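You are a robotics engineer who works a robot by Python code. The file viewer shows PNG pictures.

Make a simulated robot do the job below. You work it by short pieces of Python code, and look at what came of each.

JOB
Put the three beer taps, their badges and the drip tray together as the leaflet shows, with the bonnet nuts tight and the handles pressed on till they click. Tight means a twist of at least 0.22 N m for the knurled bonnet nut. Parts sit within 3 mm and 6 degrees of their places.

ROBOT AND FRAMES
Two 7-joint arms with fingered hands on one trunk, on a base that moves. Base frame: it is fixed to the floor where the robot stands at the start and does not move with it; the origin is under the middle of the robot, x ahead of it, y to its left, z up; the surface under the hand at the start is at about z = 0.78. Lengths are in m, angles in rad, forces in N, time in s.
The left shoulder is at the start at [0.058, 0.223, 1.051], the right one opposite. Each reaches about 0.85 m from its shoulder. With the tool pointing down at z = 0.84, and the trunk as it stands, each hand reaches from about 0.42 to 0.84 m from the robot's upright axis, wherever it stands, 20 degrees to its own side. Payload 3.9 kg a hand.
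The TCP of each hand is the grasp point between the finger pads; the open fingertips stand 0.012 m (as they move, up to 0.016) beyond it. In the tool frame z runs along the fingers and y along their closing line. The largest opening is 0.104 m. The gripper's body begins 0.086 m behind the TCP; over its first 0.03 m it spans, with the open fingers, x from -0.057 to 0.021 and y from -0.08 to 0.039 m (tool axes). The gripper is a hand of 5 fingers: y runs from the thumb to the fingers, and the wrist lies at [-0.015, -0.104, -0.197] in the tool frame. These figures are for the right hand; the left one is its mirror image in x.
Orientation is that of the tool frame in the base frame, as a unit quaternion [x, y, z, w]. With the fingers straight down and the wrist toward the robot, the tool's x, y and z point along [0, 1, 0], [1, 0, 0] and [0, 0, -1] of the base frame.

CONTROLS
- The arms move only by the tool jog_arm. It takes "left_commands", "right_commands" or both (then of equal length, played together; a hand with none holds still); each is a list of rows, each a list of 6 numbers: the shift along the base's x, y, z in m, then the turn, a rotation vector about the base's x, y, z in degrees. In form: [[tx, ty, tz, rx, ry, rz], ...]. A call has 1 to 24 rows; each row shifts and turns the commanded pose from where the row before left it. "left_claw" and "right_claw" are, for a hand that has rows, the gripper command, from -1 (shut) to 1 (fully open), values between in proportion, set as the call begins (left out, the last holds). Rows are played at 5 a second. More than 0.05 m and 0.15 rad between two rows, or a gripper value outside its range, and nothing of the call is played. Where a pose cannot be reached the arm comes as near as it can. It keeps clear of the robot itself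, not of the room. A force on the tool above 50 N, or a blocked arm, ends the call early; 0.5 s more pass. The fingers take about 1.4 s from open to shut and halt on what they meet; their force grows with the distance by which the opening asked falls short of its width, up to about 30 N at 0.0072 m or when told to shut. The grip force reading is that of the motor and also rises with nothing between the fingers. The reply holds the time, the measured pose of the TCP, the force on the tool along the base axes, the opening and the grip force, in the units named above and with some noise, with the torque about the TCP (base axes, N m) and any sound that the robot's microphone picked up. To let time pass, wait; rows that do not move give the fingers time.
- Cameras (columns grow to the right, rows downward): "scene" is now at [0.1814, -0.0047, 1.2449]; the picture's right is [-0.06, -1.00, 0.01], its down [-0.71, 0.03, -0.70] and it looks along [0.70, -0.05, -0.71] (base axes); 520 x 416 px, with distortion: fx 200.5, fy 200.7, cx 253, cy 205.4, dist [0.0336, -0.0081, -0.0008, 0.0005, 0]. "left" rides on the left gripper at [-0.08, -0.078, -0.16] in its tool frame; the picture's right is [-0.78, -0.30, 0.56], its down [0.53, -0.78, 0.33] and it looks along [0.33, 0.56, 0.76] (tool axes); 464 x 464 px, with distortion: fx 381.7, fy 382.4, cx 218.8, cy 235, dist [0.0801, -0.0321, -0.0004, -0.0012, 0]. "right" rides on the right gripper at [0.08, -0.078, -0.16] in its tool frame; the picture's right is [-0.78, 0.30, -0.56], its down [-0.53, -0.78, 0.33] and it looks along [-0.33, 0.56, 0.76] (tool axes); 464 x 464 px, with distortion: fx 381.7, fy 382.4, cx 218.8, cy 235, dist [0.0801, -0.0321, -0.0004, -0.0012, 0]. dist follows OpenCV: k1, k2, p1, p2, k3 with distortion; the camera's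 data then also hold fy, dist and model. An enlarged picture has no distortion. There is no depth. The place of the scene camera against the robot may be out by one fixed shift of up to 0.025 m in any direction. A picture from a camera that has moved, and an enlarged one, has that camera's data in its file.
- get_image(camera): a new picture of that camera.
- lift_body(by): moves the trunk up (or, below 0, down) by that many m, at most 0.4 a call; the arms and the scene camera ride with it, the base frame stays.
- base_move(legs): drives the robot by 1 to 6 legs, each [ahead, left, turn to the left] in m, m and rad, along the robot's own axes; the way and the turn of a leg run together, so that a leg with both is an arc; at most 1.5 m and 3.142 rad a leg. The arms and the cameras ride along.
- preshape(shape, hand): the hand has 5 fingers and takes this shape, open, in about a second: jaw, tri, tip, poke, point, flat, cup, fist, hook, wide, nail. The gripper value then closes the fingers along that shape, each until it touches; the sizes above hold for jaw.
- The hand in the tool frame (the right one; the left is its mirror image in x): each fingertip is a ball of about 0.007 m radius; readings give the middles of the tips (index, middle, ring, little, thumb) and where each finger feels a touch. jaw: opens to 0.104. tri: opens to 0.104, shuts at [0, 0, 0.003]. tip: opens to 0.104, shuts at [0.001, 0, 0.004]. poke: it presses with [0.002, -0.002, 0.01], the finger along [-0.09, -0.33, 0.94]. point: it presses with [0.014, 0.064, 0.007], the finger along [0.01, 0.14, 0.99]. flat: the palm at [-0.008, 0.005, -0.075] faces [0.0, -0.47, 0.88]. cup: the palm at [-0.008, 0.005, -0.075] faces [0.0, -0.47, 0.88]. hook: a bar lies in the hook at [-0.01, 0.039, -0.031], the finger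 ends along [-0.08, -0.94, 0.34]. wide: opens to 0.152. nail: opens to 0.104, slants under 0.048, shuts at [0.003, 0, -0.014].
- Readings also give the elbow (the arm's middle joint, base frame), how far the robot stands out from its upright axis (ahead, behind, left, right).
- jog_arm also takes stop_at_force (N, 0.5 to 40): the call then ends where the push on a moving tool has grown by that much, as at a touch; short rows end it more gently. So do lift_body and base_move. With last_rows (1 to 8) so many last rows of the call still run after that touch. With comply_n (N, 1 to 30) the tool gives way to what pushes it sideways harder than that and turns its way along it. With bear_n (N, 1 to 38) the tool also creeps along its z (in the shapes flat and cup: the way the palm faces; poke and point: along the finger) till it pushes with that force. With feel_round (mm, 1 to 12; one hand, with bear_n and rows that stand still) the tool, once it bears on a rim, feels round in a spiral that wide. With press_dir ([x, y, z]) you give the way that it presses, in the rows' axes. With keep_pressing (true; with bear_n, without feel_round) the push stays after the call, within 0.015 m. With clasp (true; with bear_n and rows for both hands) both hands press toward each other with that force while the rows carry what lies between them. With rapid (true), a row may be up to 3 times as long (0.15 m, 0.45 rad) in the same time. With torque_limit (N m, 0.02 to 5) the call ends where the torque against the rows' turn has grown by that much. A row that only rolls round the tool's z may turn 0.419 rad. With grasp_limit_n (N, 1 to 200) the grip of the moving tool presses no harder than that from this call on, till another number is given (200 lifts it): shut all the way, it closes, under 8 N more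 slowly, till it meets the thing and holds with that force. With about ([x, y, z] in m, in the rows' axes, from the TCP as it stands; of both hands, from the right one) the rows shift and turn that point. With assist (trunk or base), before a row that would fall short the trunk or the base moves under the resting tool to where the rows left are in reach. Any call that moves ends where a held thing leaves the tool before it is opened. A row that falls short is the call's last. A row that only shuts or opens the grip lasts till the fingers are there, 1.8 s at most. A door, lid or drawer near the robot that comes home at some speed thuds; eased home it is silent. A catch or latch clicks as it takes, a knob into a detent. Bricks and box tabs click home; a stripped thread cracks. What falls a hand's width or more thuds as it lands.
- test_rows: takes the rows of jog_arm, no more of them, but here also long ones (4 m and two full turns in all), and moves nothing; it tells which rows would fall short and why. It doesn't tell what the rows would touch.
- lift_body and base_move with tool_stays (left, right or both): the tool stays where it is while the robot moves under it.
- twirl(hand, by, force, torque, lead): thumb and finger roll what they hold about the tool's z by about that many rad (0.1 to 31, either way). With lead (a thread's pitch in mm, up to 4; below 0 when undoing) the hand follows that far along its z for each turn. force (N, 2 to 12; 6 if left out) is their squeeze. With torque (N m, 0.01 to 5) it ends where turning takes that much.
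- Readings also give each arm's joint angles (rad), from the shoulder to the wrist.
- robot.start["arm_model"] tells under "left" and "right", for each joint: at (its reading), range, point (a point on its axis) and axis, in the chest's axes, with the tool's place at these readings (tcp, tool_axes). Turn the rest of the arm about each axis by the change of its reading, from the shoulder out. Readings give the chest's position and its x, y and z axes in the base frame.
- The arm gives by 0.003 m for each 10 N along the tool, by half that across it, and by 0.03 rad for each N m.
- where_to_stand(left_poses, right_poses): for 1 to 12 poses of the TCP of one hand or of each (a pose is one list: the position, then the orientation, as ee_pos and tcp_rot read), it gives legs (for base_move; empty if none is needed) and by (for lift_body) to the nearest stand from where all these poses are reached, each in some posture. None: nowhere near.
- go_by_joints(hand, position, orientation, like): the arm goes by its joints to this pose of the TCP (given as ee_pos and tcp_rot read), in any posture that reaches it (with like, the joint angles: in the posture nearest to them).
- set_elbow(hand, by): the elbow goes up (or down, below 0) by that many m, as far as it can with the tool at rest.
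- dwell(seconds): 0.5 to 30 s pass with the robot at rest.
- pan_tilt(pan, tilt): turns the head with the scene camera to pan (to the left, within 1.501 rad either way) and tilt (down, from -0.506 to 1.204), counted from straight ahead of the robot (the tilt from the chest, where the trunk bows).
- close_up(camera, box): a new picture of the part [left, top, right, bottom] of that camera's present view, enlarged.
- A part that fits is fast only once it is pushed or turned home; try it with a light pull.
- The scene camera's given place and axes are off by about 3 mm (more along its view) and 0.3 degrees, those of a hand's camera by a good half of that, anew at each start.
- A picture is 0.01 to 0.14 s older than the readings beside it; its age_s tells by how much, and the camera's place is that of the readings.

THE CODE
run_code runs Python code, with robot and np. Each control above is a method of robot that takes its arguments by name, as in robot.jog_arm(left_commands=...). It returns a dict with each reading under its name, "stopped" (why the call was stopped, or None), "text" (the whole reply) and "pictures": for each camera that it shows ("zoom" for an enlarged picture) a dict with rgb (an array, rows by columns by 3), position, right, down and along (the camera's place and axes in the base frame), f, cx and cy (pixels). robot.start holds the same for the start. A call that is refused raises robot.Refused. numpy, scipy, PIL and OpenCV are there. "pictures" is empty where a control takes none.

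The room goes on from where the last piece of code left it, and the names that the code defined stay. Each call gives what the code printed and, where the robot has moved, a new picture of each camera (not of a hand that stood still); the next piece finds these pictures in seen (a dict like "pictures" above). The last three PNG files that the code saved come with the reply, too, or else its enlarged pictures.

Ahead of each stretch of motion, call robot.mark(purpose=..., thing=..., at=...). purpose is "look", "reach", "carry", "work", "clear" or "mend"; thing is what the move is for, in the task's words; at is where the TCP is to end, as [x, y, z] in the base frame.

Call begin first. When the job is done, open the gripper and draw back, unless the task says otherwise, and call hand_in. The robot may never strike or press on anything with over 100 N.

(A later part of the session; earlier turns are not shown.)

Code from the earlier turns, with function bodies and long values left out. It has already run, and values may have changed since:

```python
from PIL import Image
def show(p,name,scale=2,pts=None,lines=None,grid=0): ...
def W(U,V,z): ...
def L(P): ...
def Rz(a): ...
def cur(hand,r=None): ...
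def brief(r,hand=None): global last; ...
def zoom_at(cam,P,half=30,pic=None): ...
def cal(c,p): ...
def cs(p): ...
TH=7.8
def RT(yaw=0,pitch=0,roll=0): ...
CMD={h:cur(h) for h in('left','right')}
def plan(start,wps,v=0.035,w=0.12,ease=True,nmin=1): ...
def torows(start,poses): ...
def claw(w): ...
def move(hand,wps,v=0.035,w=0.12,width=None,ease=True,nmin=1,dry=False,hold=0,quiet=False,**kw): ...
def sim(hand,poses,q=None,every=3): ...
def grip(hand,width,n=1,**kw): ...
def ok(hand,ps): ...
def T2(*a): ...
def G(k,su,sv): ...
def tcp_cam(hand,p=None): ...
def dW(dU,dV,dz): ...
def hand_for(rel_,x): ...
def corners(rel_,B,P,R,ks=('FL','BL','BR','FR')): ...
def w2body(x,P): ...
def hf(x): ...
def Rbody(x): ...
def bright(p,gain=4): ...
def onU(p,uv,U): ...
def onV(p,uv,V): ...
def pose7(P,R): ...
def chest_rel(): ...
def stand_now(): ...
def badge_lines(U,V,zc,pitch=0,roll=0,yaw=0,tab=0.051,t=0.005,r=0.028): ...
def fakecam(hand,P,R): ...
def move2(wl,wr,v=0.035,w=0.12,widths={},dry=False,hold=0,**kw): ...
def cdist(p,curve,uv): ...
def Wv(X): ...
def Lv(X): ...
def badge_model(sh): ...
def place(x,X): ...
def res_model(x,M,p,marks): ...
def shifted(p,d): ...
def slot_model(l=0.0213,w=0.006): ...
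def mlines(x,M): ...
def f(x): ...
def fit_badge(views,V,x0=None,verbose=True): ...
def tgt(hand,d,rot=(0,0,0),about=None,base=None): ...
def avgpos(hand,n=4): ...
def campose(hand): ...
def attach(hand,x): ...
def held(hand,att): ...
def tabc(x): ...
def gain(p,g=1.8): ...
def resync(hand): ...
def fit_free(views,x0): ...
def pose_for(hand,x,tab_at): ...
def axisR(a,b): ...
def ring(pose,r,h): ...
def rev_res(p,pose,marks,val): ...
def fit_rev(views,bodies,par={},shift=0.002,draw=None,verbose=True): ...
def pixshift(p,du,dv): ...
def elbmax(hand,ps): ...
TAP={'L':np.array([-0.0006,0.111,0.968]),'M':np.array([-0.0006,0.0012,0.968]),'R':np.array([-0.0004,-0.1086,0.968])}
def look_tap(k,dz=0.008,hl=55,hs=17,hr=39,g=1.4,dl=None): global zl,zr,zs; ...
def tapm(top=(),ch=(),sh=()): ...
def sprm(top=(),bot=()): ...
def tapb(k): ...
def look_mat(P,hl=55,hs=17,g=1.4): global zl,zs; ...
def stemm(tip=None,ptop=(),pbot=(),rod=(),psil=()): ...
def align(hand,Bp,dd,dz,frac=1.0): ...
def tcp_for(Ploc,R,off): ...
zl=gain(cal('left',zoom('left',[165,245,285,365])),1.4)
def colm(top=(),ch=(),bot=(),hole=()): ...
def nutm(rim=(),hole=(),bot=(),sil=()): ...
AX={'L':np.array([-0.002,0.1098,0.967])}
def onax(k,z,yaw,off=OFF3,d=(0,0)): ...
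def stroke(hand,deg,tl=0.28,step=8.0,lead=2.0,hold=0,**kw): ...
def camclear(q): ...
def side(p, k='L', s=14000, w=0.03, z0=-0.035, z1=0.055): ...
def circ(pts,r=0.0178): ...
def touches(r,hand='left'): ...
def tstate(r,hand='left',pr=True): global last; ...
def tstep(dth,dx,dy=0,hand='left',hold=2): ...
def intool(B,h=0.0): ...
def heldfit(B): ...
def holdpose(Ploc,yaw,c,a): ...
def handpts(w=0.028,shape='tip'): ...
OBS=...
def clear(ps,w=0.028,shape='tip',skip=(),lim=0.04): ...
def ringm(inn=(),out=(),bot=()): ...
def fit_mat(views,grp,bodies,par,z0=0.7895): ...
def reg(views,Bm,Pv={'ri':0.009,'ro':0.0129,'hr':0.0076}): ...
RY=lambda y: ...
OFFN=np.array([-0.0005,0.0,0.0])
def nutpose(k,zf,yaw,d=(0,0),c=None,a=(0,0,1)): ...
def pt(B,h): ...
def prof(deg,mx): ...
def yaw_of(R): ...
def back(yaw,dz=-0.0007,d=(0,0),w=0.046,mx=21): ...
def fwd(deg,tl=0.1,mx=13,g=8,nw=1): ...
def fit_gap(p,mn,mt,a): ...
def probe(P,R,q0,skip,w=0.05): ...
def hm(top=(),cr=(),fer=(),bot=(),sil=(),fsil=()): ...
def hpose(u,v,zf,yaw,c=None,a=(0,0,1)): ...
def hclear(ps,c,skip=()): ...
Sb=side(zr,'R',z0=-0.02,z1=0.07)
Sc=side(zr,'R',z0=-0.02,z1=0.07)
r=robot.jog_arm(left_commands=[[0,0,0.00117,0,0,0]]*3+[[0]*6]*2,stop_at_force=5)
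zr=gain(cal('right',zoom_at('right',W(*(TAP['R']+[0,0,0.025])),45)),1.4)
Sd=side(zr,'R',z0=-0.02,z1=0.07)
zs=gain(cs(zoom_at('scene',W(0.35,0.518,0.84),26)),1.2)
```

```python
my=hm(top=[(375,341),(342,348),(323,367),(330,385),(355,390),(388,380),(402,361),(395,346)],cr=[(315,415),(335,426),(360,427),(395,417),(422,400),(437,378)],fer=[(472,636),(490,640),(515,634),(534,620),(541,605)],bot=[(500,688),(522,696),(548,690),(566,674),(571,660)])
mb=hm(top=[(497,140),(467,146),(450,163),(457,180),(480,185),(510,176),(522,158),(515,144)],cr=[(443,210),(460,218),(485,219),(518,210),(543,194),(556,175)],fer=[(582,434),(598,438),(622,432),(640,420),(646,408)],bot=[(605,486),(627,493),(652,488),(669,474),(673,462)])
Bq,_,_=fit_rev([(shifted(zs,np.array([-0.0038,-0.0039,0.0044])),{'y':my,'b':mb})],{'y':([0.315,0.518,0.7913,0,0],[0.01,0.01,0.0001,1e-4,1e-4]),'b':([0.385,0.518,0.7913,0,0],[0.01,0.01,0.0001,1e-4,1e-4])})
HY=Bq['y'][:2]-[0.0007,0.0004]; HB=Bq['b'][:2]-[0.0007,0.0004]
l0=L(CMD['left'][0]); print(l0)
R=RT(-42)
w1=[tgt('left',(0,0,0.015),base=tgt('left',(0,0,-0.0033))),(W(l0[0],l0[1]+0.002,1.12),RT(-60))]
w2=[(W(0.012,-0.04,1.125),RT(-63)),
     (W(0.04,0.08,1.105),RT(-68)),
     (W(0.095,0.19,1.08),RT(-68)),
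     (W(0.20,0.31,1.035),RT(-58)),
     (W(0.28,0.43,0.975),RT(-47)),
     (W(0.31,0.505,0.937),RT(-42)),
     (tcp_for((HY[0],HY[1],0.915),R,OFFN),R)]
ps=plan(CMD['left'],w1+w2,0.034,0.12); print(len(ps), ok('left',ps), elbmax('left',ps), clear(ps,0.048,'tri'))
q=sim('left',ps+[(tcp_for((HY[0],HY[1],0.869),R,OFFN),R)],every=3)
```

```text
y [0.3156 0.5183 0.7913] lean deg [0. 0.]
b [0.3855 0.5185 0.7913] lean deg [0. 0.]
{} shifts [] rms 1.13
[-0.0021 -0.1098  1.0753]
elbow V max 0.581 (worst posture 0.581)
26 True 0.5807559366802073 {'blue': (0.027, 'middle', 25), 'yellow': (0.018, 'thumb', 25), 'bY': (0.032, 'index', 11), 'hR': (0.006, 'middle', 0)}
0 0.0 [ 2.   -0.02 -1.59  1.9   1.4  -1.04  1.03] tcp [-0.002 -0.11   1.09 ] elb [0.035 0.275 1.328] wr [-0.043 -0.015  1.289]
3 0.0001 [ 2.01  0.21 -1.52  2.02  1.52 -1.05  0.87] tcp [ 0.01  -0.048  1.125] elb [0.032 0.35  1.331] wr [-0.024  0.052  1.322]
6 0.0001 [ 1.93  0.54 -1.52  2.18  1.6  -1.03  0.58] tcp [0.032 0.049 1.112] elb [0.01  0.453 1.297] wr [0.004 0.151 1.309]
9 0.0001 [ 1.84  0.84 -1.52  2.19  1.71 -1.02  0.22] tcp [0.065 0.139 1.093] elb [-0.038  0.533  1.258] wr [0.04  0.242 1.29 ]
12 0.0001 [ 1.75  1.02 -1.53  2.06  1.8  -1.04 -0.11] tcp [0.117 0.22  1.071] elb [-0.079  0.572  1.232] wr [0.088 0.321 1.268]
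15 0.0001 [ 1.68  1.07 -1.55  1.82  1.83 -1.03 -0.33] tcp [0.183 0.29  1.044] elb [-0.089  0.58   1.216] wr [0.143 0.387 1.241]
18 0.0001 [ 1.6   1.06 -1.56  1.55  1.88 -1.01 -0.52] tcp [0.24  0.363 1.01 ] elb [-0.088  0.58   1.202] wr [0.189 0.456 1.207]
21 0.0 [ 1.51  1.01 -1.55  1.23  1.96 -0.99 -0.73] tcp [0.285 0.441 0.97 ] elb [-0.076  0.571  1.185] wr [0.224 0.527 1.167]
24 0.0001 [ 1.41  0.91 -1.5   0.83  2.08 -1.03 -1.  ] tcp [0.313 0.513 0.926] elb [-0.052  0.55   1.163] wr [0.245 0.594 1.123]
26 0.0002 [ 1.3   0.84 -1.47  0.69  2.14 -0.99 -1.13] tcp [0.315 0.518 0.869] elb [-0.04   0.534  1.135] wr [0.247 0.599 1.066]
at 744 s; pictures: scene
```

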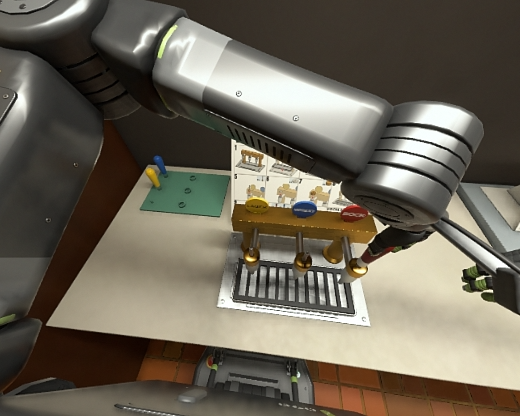

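```python
robot.mark(purpose='clear',thing='red handle',at=[float(x) for x in W(l0[0],l0[1],1.12)])
r=move('left',[tgt('left',(0,0,-0.0035))],v=0.002,ease=False)
ps=[CMD['left']]+plan(CMD['left'],w1,0.018,0.12)
r=robot.jog_arm(left_commands=torows(CMD['left'],ps),left_claw=claw(0.05),grasp_limit_n=8); brief(r,'left'); CMD['left']=ps[-1]
if not r['stopped']:
    robot.mark(purpose='reach',thing='yellow handle',at=[float(x) for x in W(HY[0],HY[1],0.869)])
    ps=plan(CMD['left'],w2,0.036,0.12); print(len(ps)); assert ok('left',ps)
    r=move('left',w2,v=0.036,w=0.12)
    print(L(tcp_cam('left')[0]))
    look_mat((HY[0],HY[1],0.845),hl=88,hs=30)
```

```text
t=744.7 stop=None
 left UVz=[-0.0023 -0.1114  1.0733] zaxis=[ 0.008  0.02  -1.   ] yaw=-60.1 F=[0.2 0.5 0.3] T=[-0.05 -0.    0.  ] w=0.0185 gf=11.7 q=[ 1.98 -0.04 -1.61  1.91  1.35 -1.03  1.06]
  | left_touch: [[-0.0061, 0.0095, 0.0039], [0.0075, 0.0115, 0.0029], -, -, [0.0014, -0.0152, 0.002]]
  | left joints allow a turn about the tool's z of: [2.094, -0.873]
  meas-cmd [-0.0002 -0.0016  0.0015] 0.0
t=747.5 stop=None
 left UVz=[-0.0023 -0.1093  1.1231] zaxis=[-0.     0.002 -1.   ] yaw=-60.0 F=[0.2 0.6 0.2] T=[-0.01  0.04 -0.01] w=0.0498 gf=0.2 q=[ 2.03 -0.01 -1.52  1.87  1.47 -1.08  0.99]
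  | left joints allow a turn about the tool's z of: [2.094, -1.047]
23
t=752.7 stop=None
 left UVz=[0.315  0.5181 0.9165] zaxis=[-0.002 -0.001 -1.   ] yaw=-41.7 F=[ 0.   0.  -0.4] T=[-0.03 -0.01 -0.04] w=0.0498 gf=0.1 q=[ 1.4   0.91 -1.49  0.83  2.07 -1.03 -1.  ]
  | left joints allow a turn about the tool's z of: [0.349, -2.793]
  meas-cmd [-0.0002 -0.0002  0.0015] 0.28
[0.3148 0.5184 0.9171]
at 753 s; pictures: scene, left, zl.png, zs.png
```

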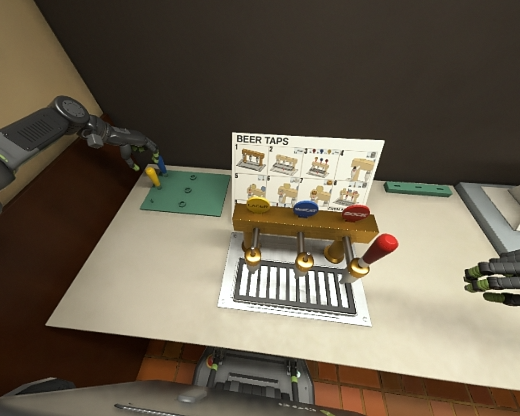

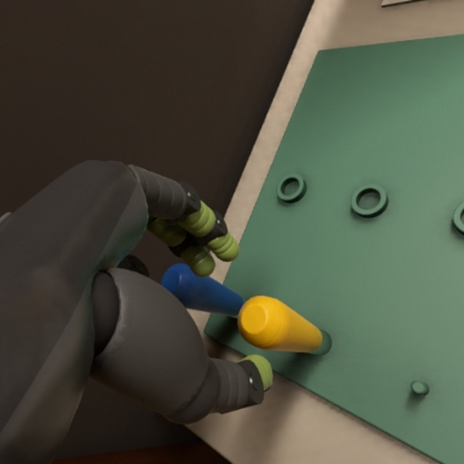

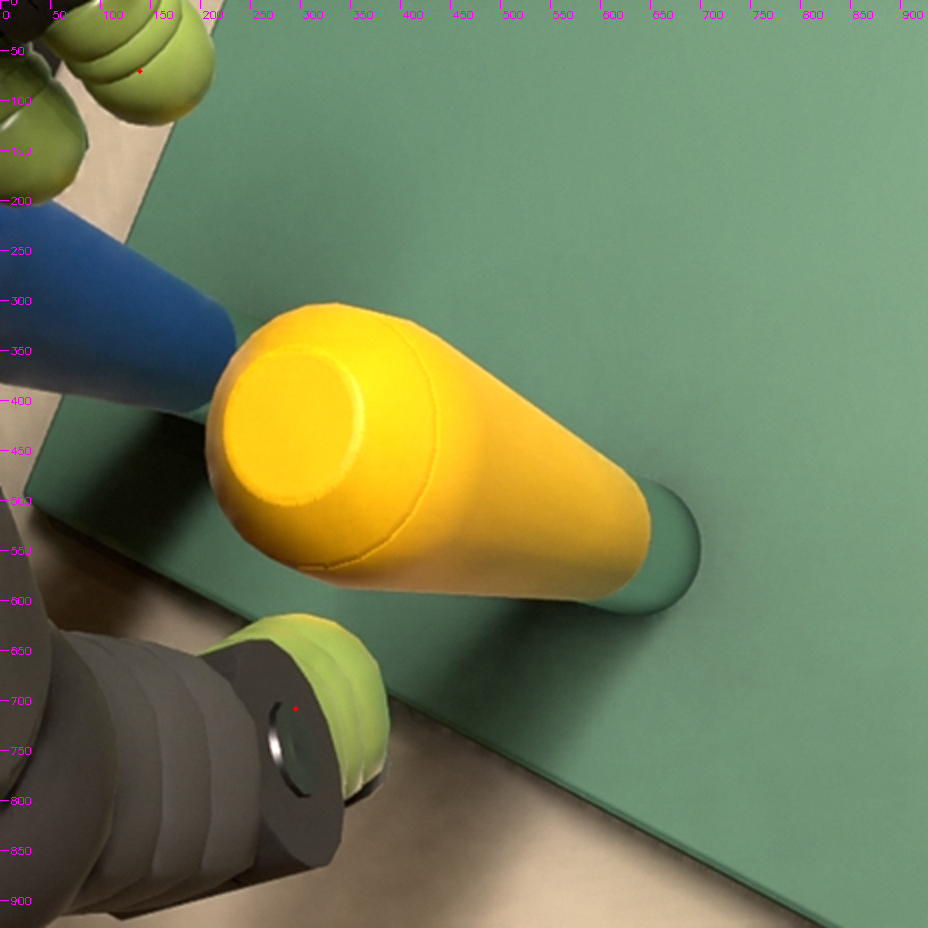

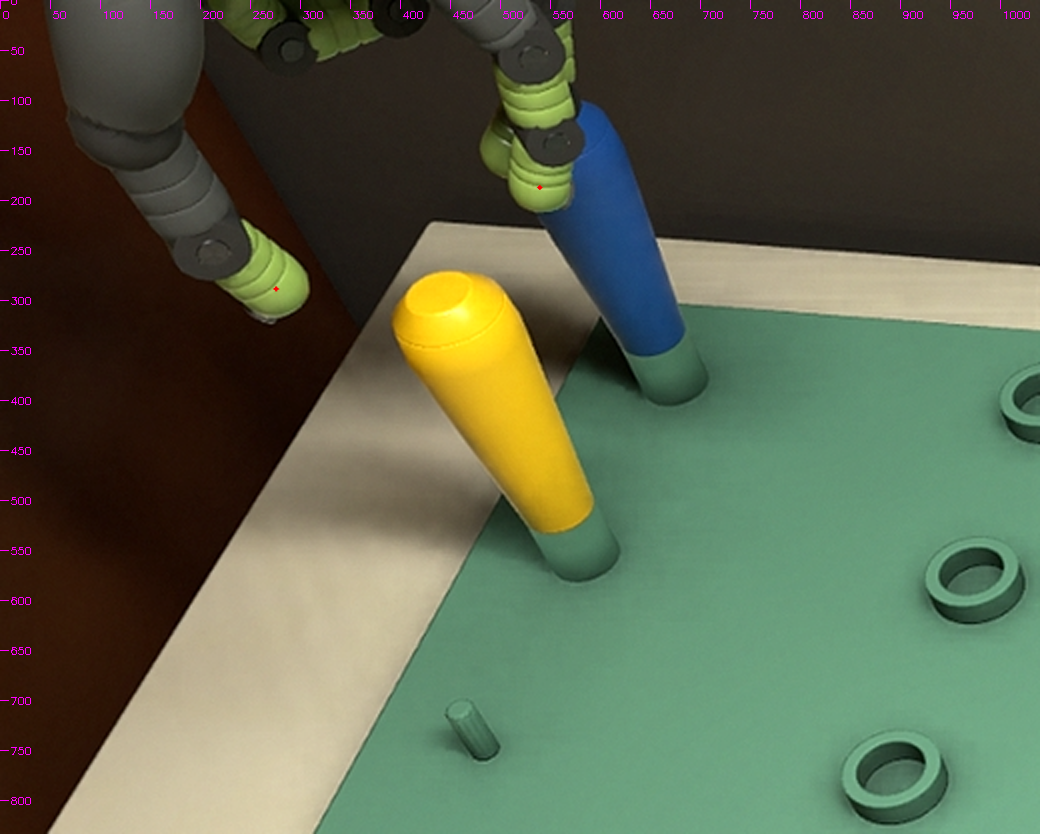

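```python
ml=hm(top=[(300,346),(258,360),(231,394),(225,430),(238,475),(285,503),(325,490),(355,455),(364,418),(355,378),(330,353)],
      cr=[(420,365),(433,395),(437,435),(428,480),(405,520),(370,552),(330,568)],
      fer=[(637,485),(648,508),(650,533),(641,563),(621,588),(592,600)],
      bot=[(672,489),(694,513),(701,548),(692,583),(668,608),(637,615),(610,610)])
B1,_,_=fit_rev([(zl,{'h':ml})],{'h':([HY[0],HY[1],0.7913,0,0],[0.01,0.01,0.002,1e-4,1e-4])})
c_,a_=intool(B1['h'],0.077); print(c_,a_,intool(B1['h']))
d=Rz(-TH)@CMD['left'][1]@np.array([c_[0]+0.0003,c_[1],0])*0.8; dz=-(c_[2]-0.0035); print(d,dz)
wps=[tgt('left',(d[0],d[1],-0.016)),tgt('left',(d[0],d[1],dz))]
print(clear(plan(CMD['left'],wps,0.01),0.046,'tri'))
if np.hypot(d[0],d[1])<0.005 and -0.052<dz<-0.04:
    r=move('left',wps,v=0.01,width=0.046,hold=1)
    print(np.round(r['left_fingertips'],4), touches(r)); print(L(tcp_cam('left')[0]))
    look_mat((HY[0],HY[1],0.85),hl=105,hs=30)
```

```text
h [0.3144 0.5186 0.7908] lean deg [-0. -0.]
{} shifts [] rms 1.25
[ 0.     -0.0004  0.0492] [0.2 0.1] (array([ 0.0003, -0.0002,  0.1262]), array([0.2, 0.1]))
[-0.0001  0.0004  0.    ] -0.0457
{'blue': (0.014, 'middle', 5), 'yellow': (0.006, 'thumb', 3)}
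t=755.1 stop=None
 left UVz=[0.3157 0.5184 0.8727] zaxis=[-0.001  0.002 -1.   ] yaw=-41.7 F=[-0.2  0.   0. ] T=[0.   0.01 0.03] w=0.0454 gf=0.0 q=[ 1.3   0.87 -1.45  0.75  2.09 -0.99 -1.08]
  | left joints allow a turn about the tool's z of: [0.175, -0.524]
  meas-cmd [ 0.0005 -0.0003  0.0034] 0.28
[[-0.0087  0.0305  0.0038]
 [ 0.0094  0.0295  0.0044]
 [ 0.0248 -0.0074 -0.0546]
 [ 0.0361 -0.0084 -0.0611]
 [ 0.     -0.0311  0.0024]] []
[0.3135 0.5187 0.872 ]
at 755 s; pictures: scene, left, zl.png, zs.png
```

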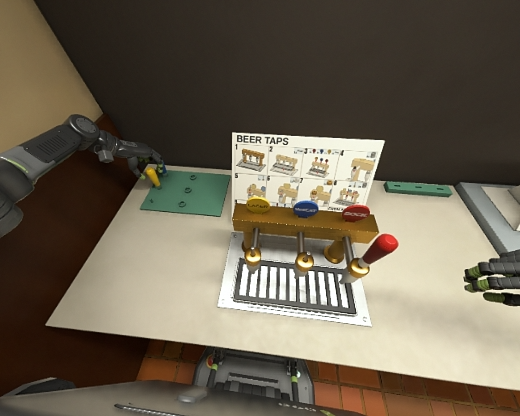

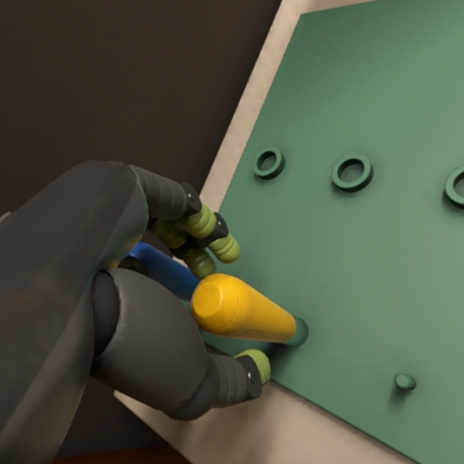

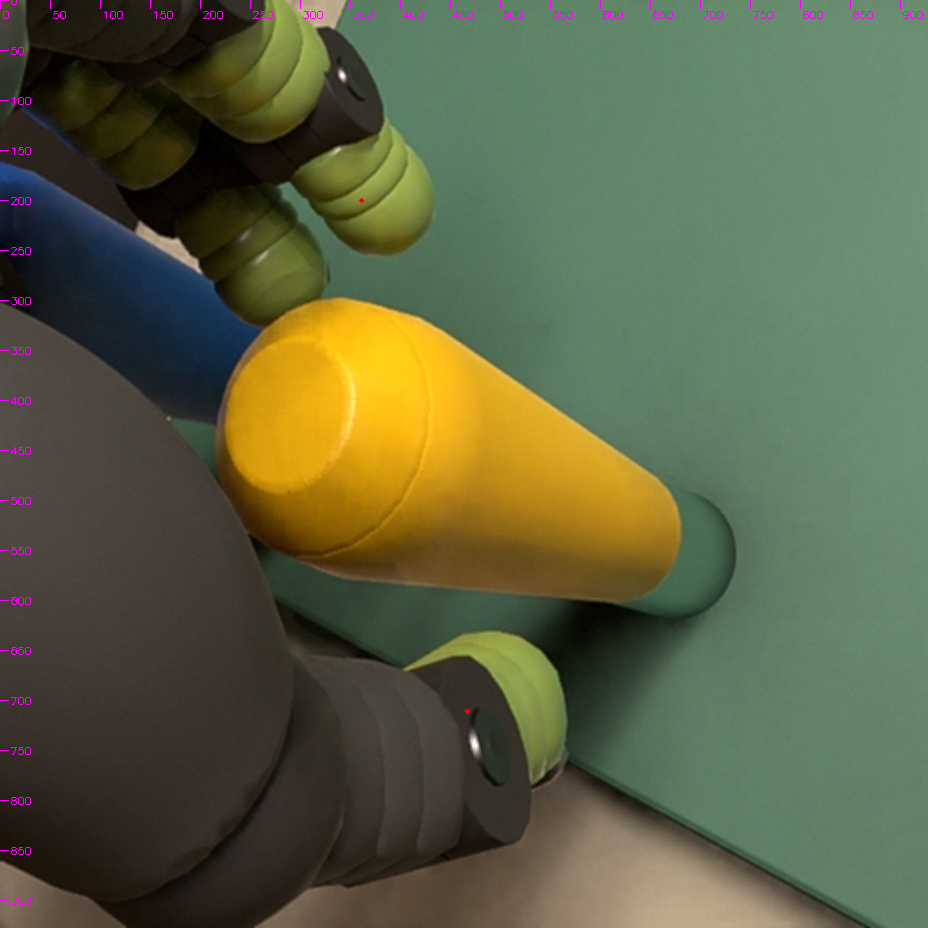

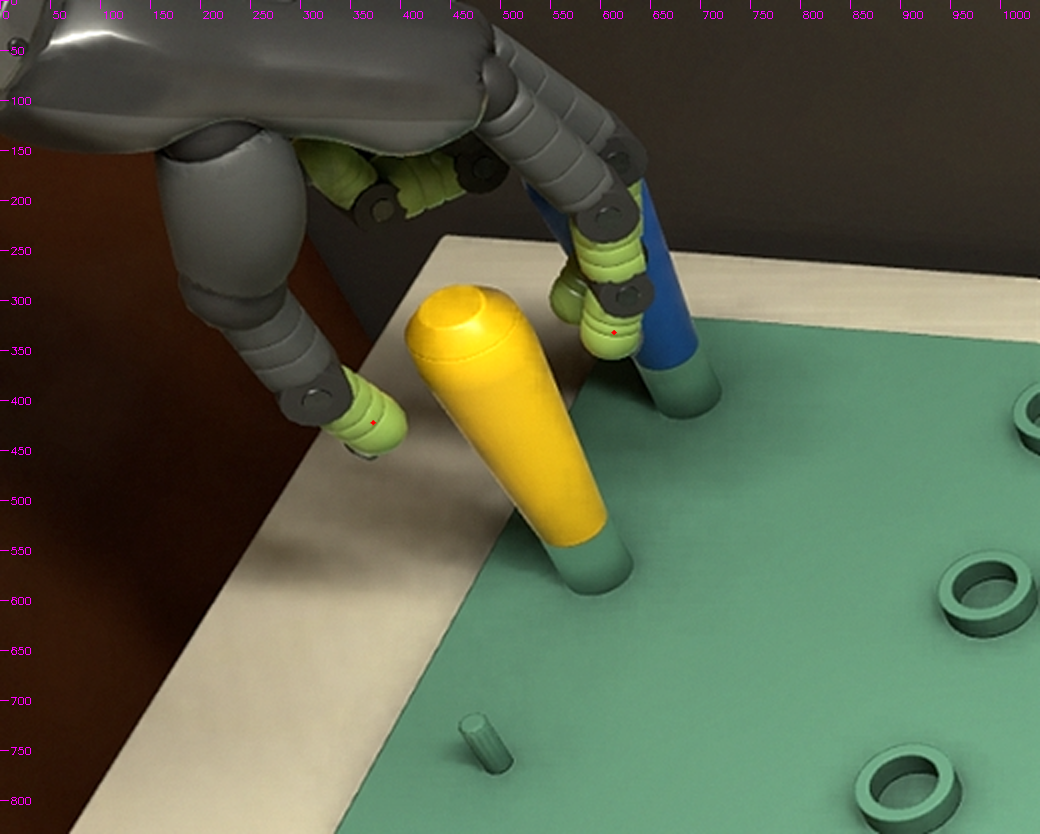

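```python
ml=hm(top=[(297,338),(258,351),(233,383),(227,422),(240,468),(278,493),(318,481),(345,447),(354,407),(346,368),(325,344)],
      cr=[(407,337),(422,367),(429,407),(424,452),(402,502),(372,535),(335,554)],
      fer=[(669,488),(680,510),(681,536),(672,566),(652,591),(625,602)],
      bot=[(708,494),(730,517),(736,552),(727,587),(703,611),(673,618),(645,613)])
B1,_,_=fit_rev([(zl,{'h':ml})],{'h':([HY[0],HY[1],0.7913,0,0],[0.01,0.01,0.005,1e-4,1e-4])})
c_,a_=intool(B1['h'],0.077); print(c_,a_,intool(B1['h']))
if np.hypot(c_[0]+0.0003,c_[1])<0.002:
    r=grip('left',0.0,n=1,grasp_limit_n=8)
    print(np.round(r['left_fingertips'],4), touches(r))
OBS.pop('yellow',None)
cH=np.array([0.0005,-0.0003,intool(B1['h'])[0][2]])
l0=L(CMD['left'][0]); a=AX['L']
wps=[(W(l0[0],l0[1],l0[2]+0.016),RT(-42)),(W(l0[0],l0[1],l0[2]+0.034),RT(-42)),
     hpose(0.285,0.445,0.895,-47),
     hpose(0.20,0.32,0.98,-58),
     hpose(0.08,0.215,1.045,-68),
     hpose(0.015,0.135,1.048,-70),
     hpose(a[0]+0.001,a[1]-0.0005,1.025,-70)]
ps=plan(CMD['left'],wps,0.033,0.12); print(len(ps), ok('left',ps), elbmax('left',ps), clear(ps,0.03,'tri'), hclear(ps,cH))
print([np.round(L(p[0]),3).tolist() for p in ps[:5]])
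q=sim('left',ps+[hpose(a[0],a[1],0.99,-70)],every=3)
```

```text
h [0.3136 0.5179 0.7904] lean deg [-0.  0.]
{} shifts [] rms 1.72
[-0.0005  0.0006  0.0047] [0.1 0.1] (array([-0.0004,  0.0007,  0.0817]), array([0.1, 0.1]))
t=756.9 stop=None
 left UVz=[0.3156 0.5182 0.8723] zaxis=[-0.001  0.002 -1.   ] yaw=-41.7 F=[-0.6  0.7  0.1] T=[-0.01  0.01  0.04] w=0.0216 gf=6.0 q=[ 1.3   0.87 -1.45  0.75  2.09 -0.98 -1.08]
  | left_mean force: [-0.03, -0.08, -0.06]
  | left_touch: [[-0.006, 0.0136, 0.0047], [0.0061, 0.0139, 0.0038], -, -, [0.0006, -0.0141, 0.003]]
  | right_mean force: [0.23, 0.27, -0.06]
  | left joints allow a turn about the tool's z of: [0.175, -0.524]
[[-0.0089  0.0174  0.0036]
 [ 0.009   0.0181  0.0045]
 [ 0.0254 -0.0072 -0.0598]
 [ 0.0361 -0.0082 -0.0654]
 [ 0.0002 -0.0208  0.0028]] [[-0.006, 0.0136, 0.0047], [0.0061, 0.0139, 0.0038], [0.0006, -0.0141, 0.003]]
elbow V max 0.585 (worst posture 0.585)
21 True 0.5847869959249463 {'blue': (0.02, 'middle', 0)} {'blue': (0.039, 0), 'rodL': (0.01, 20)}
[[0.315, 0.519, 0.884], [0.315, 0.518, 0.909], [0.309, 0.503, 0.933], [0.298, 0.476, 0.955], [0.286, 0.448, 0.974]]
0 0.0 [ 1.33  0.87 -1.45  0.75  2.08 -1.01 -1.07] tcp [0.315 0.519 0.884] elb [-0.045  0.544  1.138] wr [0.248 0.6   1.081]
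3 0.0001 [ 1.47  0.98 -1.5   1.07  1.99 -1.04 -0.85] tcp [0.298 0.476 0.955] elb [-0.067  0.567  1.172] wr [0.236 0.561 1.152]
6 0.0 [ 1.58  1.05 -1.52  1.42  1.91 -1.06 -0.61] tcp [0.26  0.4   1.009] elb [-0.084  0.581  1.194] wr [0.206 0.491 1.206]
9 0.0 [ 1.68  1.07 -1.51  1.69  1.88 -1.1  -0.41] tcp [0.208 0.33  1.055] elb [-0.091  0.585  1.211] wr [0.164 0.426 1.252]
12 0.0 [ 1.78  1.07 -1.47  1.93  1.89 -1.15 -0.23] tcp [0.144 0.27  1.1  ] elb [-0.093  0.584  1.23 ] wr [0.11  0.369 1.297]
15 0.0001 [ 1.86  1.01 -1.43  2.14  1.91 -1.16 -0.02] tcp [0.074 0.209 1.127] elb [-0.082  0.574  1.249] wr [0.05  0.312 1.324]
18 0.0001 [ 1.94  0.83 -1.43  2.29  1.81 -1.08  0.33] tcp [0.014 0.133 1.129] elb [-0.042  0.534  1.279] wr [-0.008  0.236  1.326]
21 0.0001 [ 1.86  0.75 -1.54  2.39  1.56 -0.99  0.51] tcp [-0.002  0.109  1.071] elb [-0.02   0.515  1.263] wr [-0.023  0.212  1.269]
at 757 s; pictures: scene, left
```

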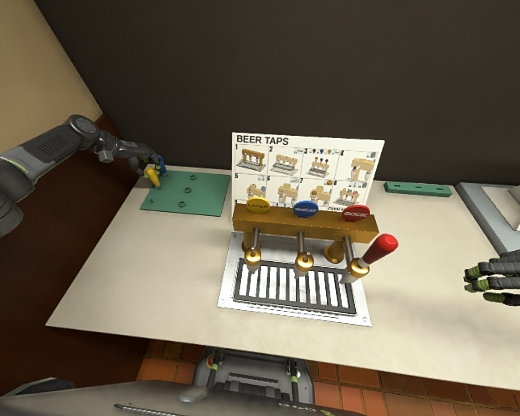

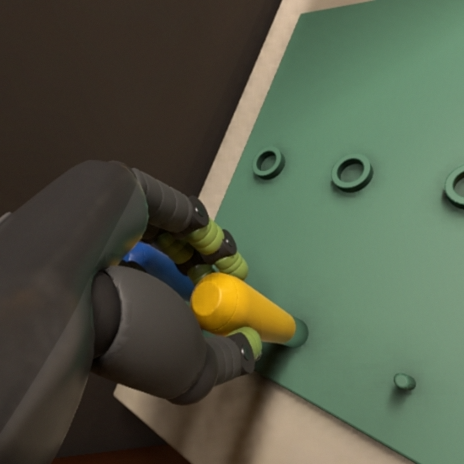

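```python
def play(ps,**kw):
    r=robot.jog_arm(left_commands=torows(CMD['left'],ps),**kw); brief(r,'left')
    CMD['left']=cur('left',r) if r['stopped'] else ps[-1]; return r
up=[tgt('left',(0,0,z)) for z in (0.007,0.019,0.035)]
ps=up+plan(up[-1],[tgt('left',(-0.003,-0.008,0.055))]+wps[2:],0.033,0.12); print(len(ps)); assert len(ps)<=24 and ok('left',ps)
robot.mark(purpose='carry',thing='yellow handle to the left tap',at=[float(x) for x in W(a[0],a[1],1.074)])
r=play(ps,grasp_limit_n=16)
print(np.round(r['left_fingertips'],4), touches(r))
print(L(tcp_cam('left')[0]))
look_tap('L',dz=0.06,hl=115,hs=30,hr=45,dl=0.08)
```

```text
23
t=762.8 stop=None
 left UVz=[0.0006 0.1073 1.1076] zaxis=[-0.004 -0.002 -1.   ] yaw=-69.8 F=[-1.1 -0.8 -1.3] T=[ 0.01 -0.01  0.01] w=0.0207 gf=15.5 q=[ 1.93  0.74 -1.49  2.35  1.68 -1.03  0.48]
  | left_touch: [[-0.0061, 0.0123, 0.0032], [0.0065, 0.0139, 0.0035], -, -, [0.0011, -0.0136, 0.002]]
  | left joints allow a turn about the tool's z of: [3.491, -3.142]
[[-0.0091  0.0165  0.0038]
 [ 0.0097  0.018   0.0025]
 [ 0.0253 -0.0048 -0.0657]
 [ 0.037  -0.0043 -0.0709]
 [ 0.0001 -0.0178  0.0033]] [[-0.0061, 0.0123, 0.0032], [0.0065, 0.0139, 0.0035], [0.0011, -0.0136, 0.002]]
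[0.0011 0.1074 1.1086]
at 763 s; pictures: scene, left, zl.png, zs.png, zr.png
```

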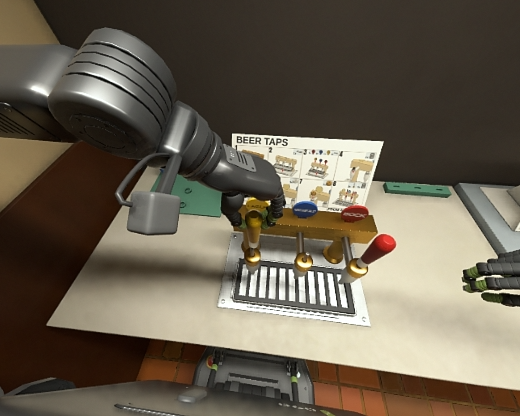

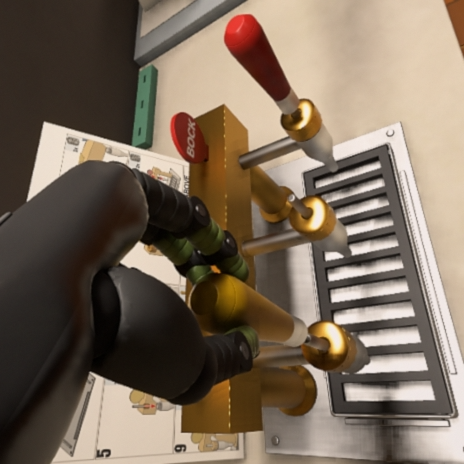

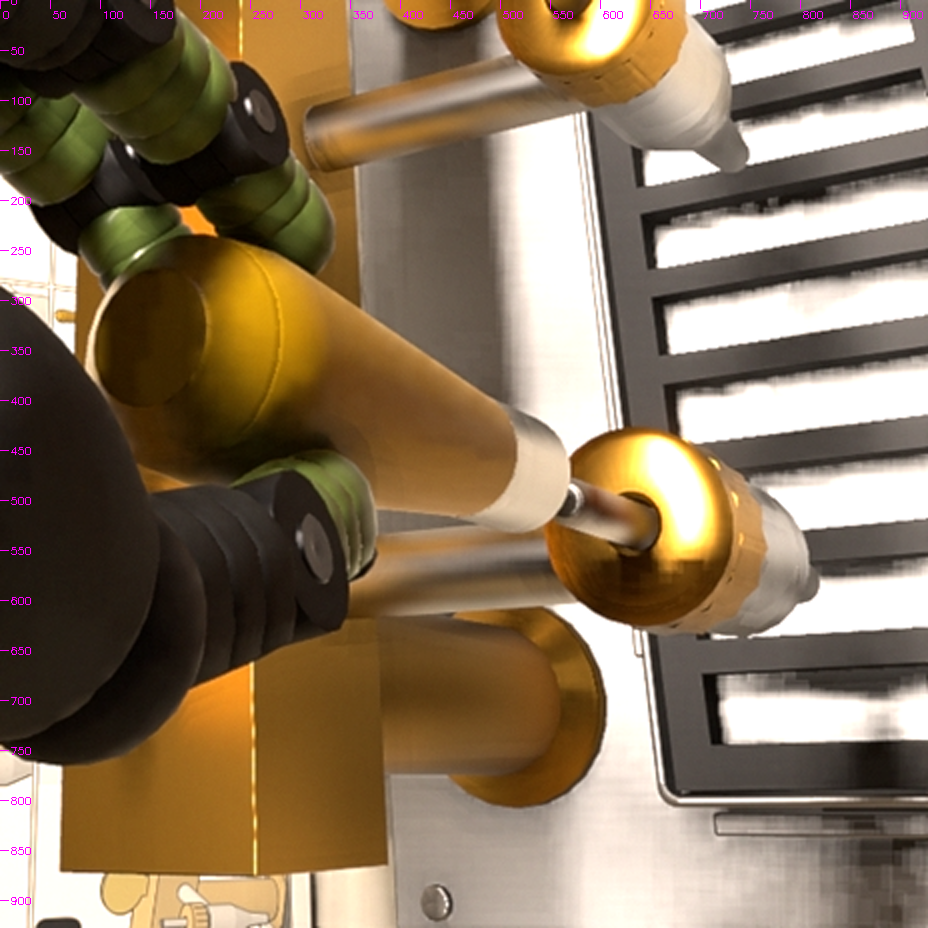

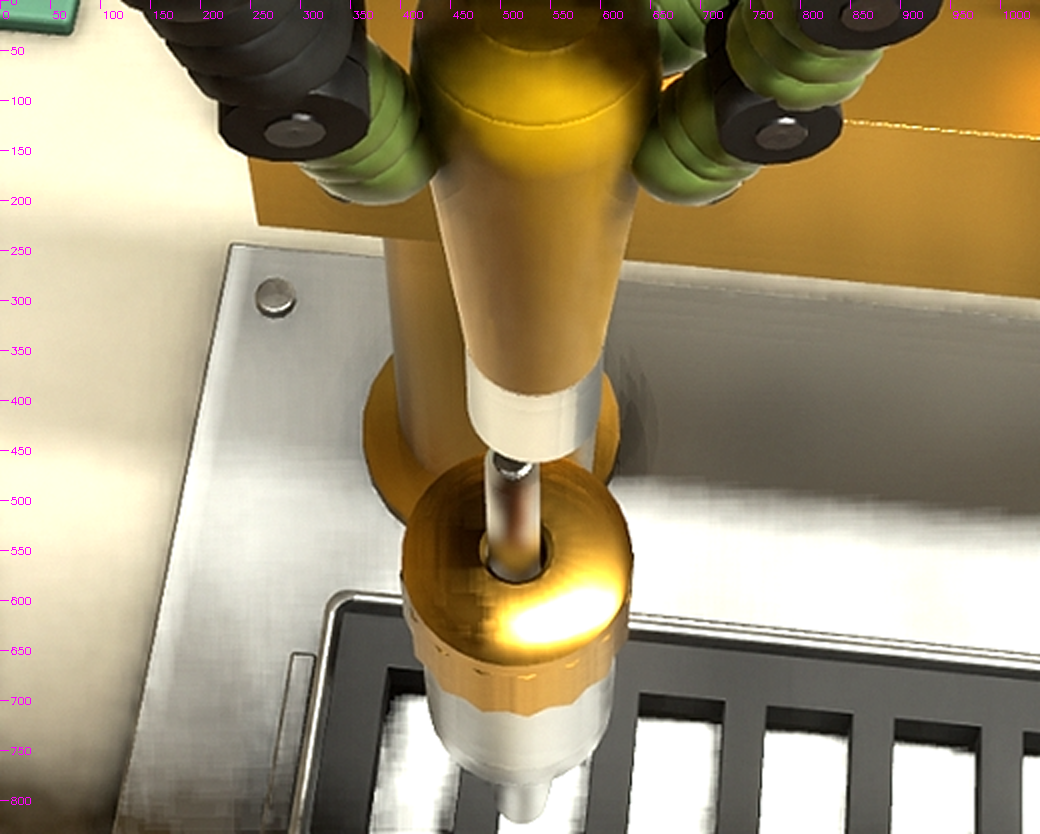

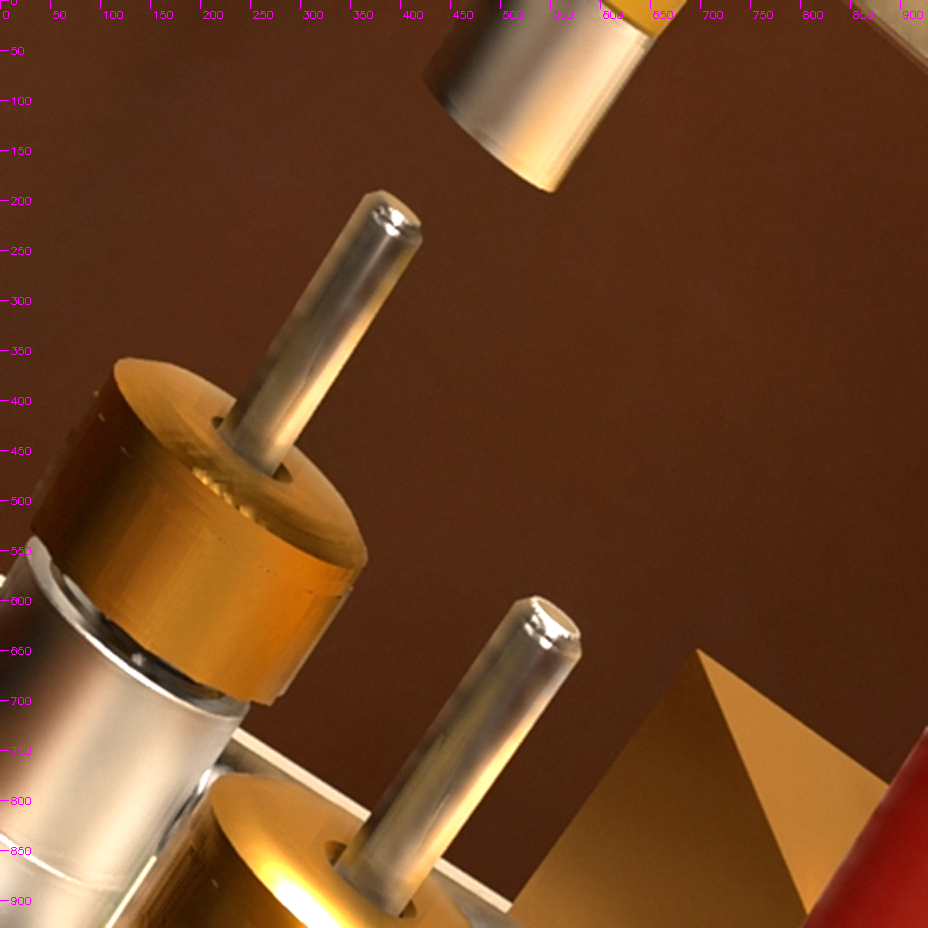

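```python
ml={'h':hm(top=[(160,268),(125,281),(101,313),(95,350),(108,388),(140,407),(175,395),(198,365),(207,328),(198,292)],
          cr=[(258,265),(275,298),(279,340),(269,385),(247,423),(218,450)],
          fer=[(503,405),(514,430),(516,460),(507,487),(488,508),(468,516)],
          bot=[(553,428),(567,452),(570,478),(561,506),(541,526),(520,532)],
          sil=[(345,300),(430,356),(490,395),(420,513)]),
    'n':nutm(rim=[(640,428),(600,438),(690,443),(720,478),(731,528),(718,578),(685,614),(635,626),(590,613),(560,582),(548,540)],hole=[(634,491),(653,499),(661,522),(653,544),(634,552),(615,545)]),
    's':stemm(rod=[(585,481),(620,496),(572,526),(610,542)])}
ms={'h':hm(top=[(510,41),(545,52),(580,44)],cr=[(440,90),(470,112),(510,124),(550,126),(600,112),(632,85)],fer=[(469,355),(482,378),(510,391),(540,395),(575,386),(597,366)],bot=[(470,415),(485,445),(510,458),(535,462),(570,453),(592,430)],sil=[(438,215),(455,300),(632,220),(613,300)]),
    'n':nutm(rim=[(480,458),(440,475),(410,515),(403,560),(415,605),(455,648),(515,666),(575,652),(615,615),(632,565),(620,510),(585,470)],hole=[(481,545),(486,570),(515,584),(543,573),(552,548),(545,528)],bot=[(443,694),(482,712),(527,716),(572,702)]),
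    's':stemm(tip=(513,459),rod=[(486,480),(488,540),(540,480),(541,540)])}
mr={'h':hm(fer=[(605,0),(630,20),(652,35)],bot=[(424,75),(445,107),(485,147),(525,178),(552,192)],fsil=[(430,62),(465,12),(562,180),(640,62)]),
    'n':nutm(hole=[(213,419),(216,430),(245,460),(278,480),(292,480)],bot=[(32,528),(65,572),(110,620),(165,662),(220,690),(255,703),(273,704)],sil=[(40,490),(92,400),(290,685),(345,600)]),
    's':stemm(tip=(399,206),rod=[(357,203),(300,295),(240,392),(420,245),(360,340),(298,437)])}
a=AX['L']
bod={'h':([a[0],a[1],1.025,0,0],[.005,.005,.005,.1,.1]),'n':([a[0],a[1],0.9593,0,0],[.004,.004,.002,.003,.003]),'s':([a[0],a[1],0.9445,0,0],[.004,.004,.003,.02,.02])}
B,_,S=fit_rev([(zl,ml),(zs,ms),(zr,mr)],bod,shift=0.01,draw=[0,1,2])
print('foot',np.round(B['h'][:3],4),'rod tip',np.round(pt(B['s'],0.07),4),'nut',np.round(B['n'][:3],4))
print(intool(B['h']),intool(B['h'],0.077),L(tcp_cam('left')[0]), L(CMD['left'][0]))
```

```text
h [0.0011 0.107  1.0288] lean deg [ 0.3 -0.5]
n [-0.0013  0.1096  0.9599] lean deg [-0.  -0.1]
s [-0.0015  0.1102  0.9451] lean deg [-0.5 -0.3]
{} shifts [-0.0014 -0.0028  0.0005 -0.0018  0.0023  0.0045] rms 1.79
foot [0.0011 0.107  1.0288] rod tip [-0.0021  0.1098  1.0151] nut [-0.0013  0.1096  0.9599]
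(array([0.    , 0.0004, 0.0798]), array([ 0. , -0.5])) (array([-0.    ,  0.0011,  0.0028]), array([ 0. , -0.5])) [0.0011 0.1074 1.1086] [-0.0009  0.1085  1.1063]
at 763 s; pictures: f0.png, f1.png, f2.png
```

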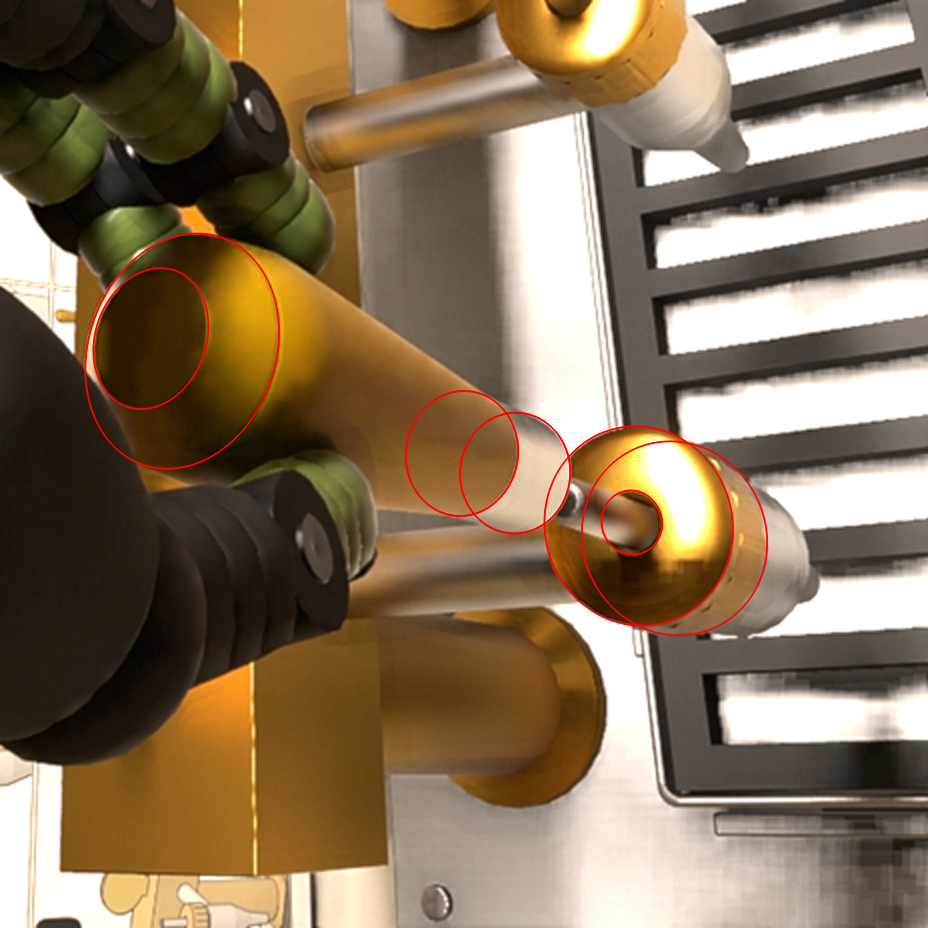

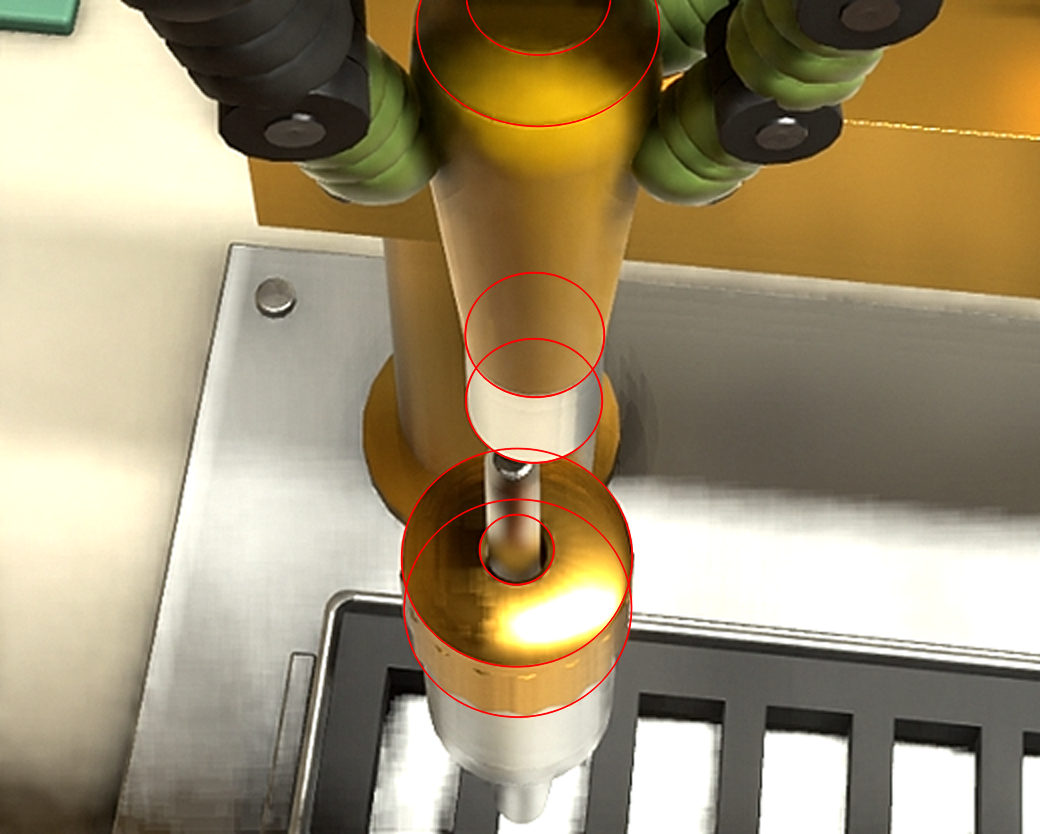

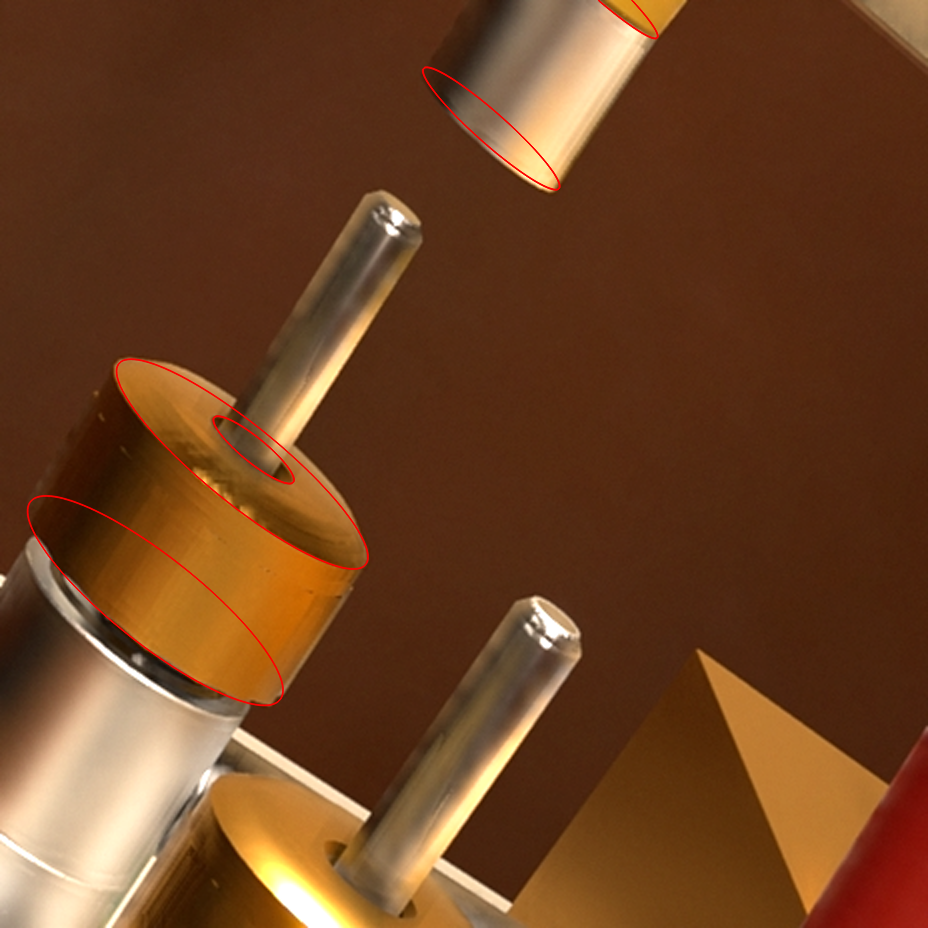

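```python
r=move('left',[align('left',B['h'],np.array([0.0027,-0.0024]),-0.011,frac=0.7)],v=0.004,hold=1)
print(L(tcp_cam('left')[0]))
look_tap('L',dz=0.048,hl=50,hs=17,hr=39,dl=0.048)
```

```text
t=764.1 stop=None
 left UVz=[-0.0037  0.1105  1.0978] zaxis=[-0.004 -0.002 -1.   ] yaw=-69.8 F=[-0.2 -0.4  0.4] T=[0.02 0.01 0.02] w=0.0207 gf=16.4 q=[ 1.91  0.76 -1.5   2.38  1.65 -1.02  0.5 ]
  | left_touch: [[-0.006, 0.0128, 0.0031], [0.0068, 0.0141, 0.0035], -, -, [0.0009, -0.0121, 0.002]]
  | left joints allow a turn about the tool's z of: [3.491, -3.142]
  meas-cmd [ 0.0002 -0.0009  0.0025] 0.53
[-0.0038  0.1103  1.0973]
at 764 s; pictures: scene, left, zl.png, zs.png, zr.png
```

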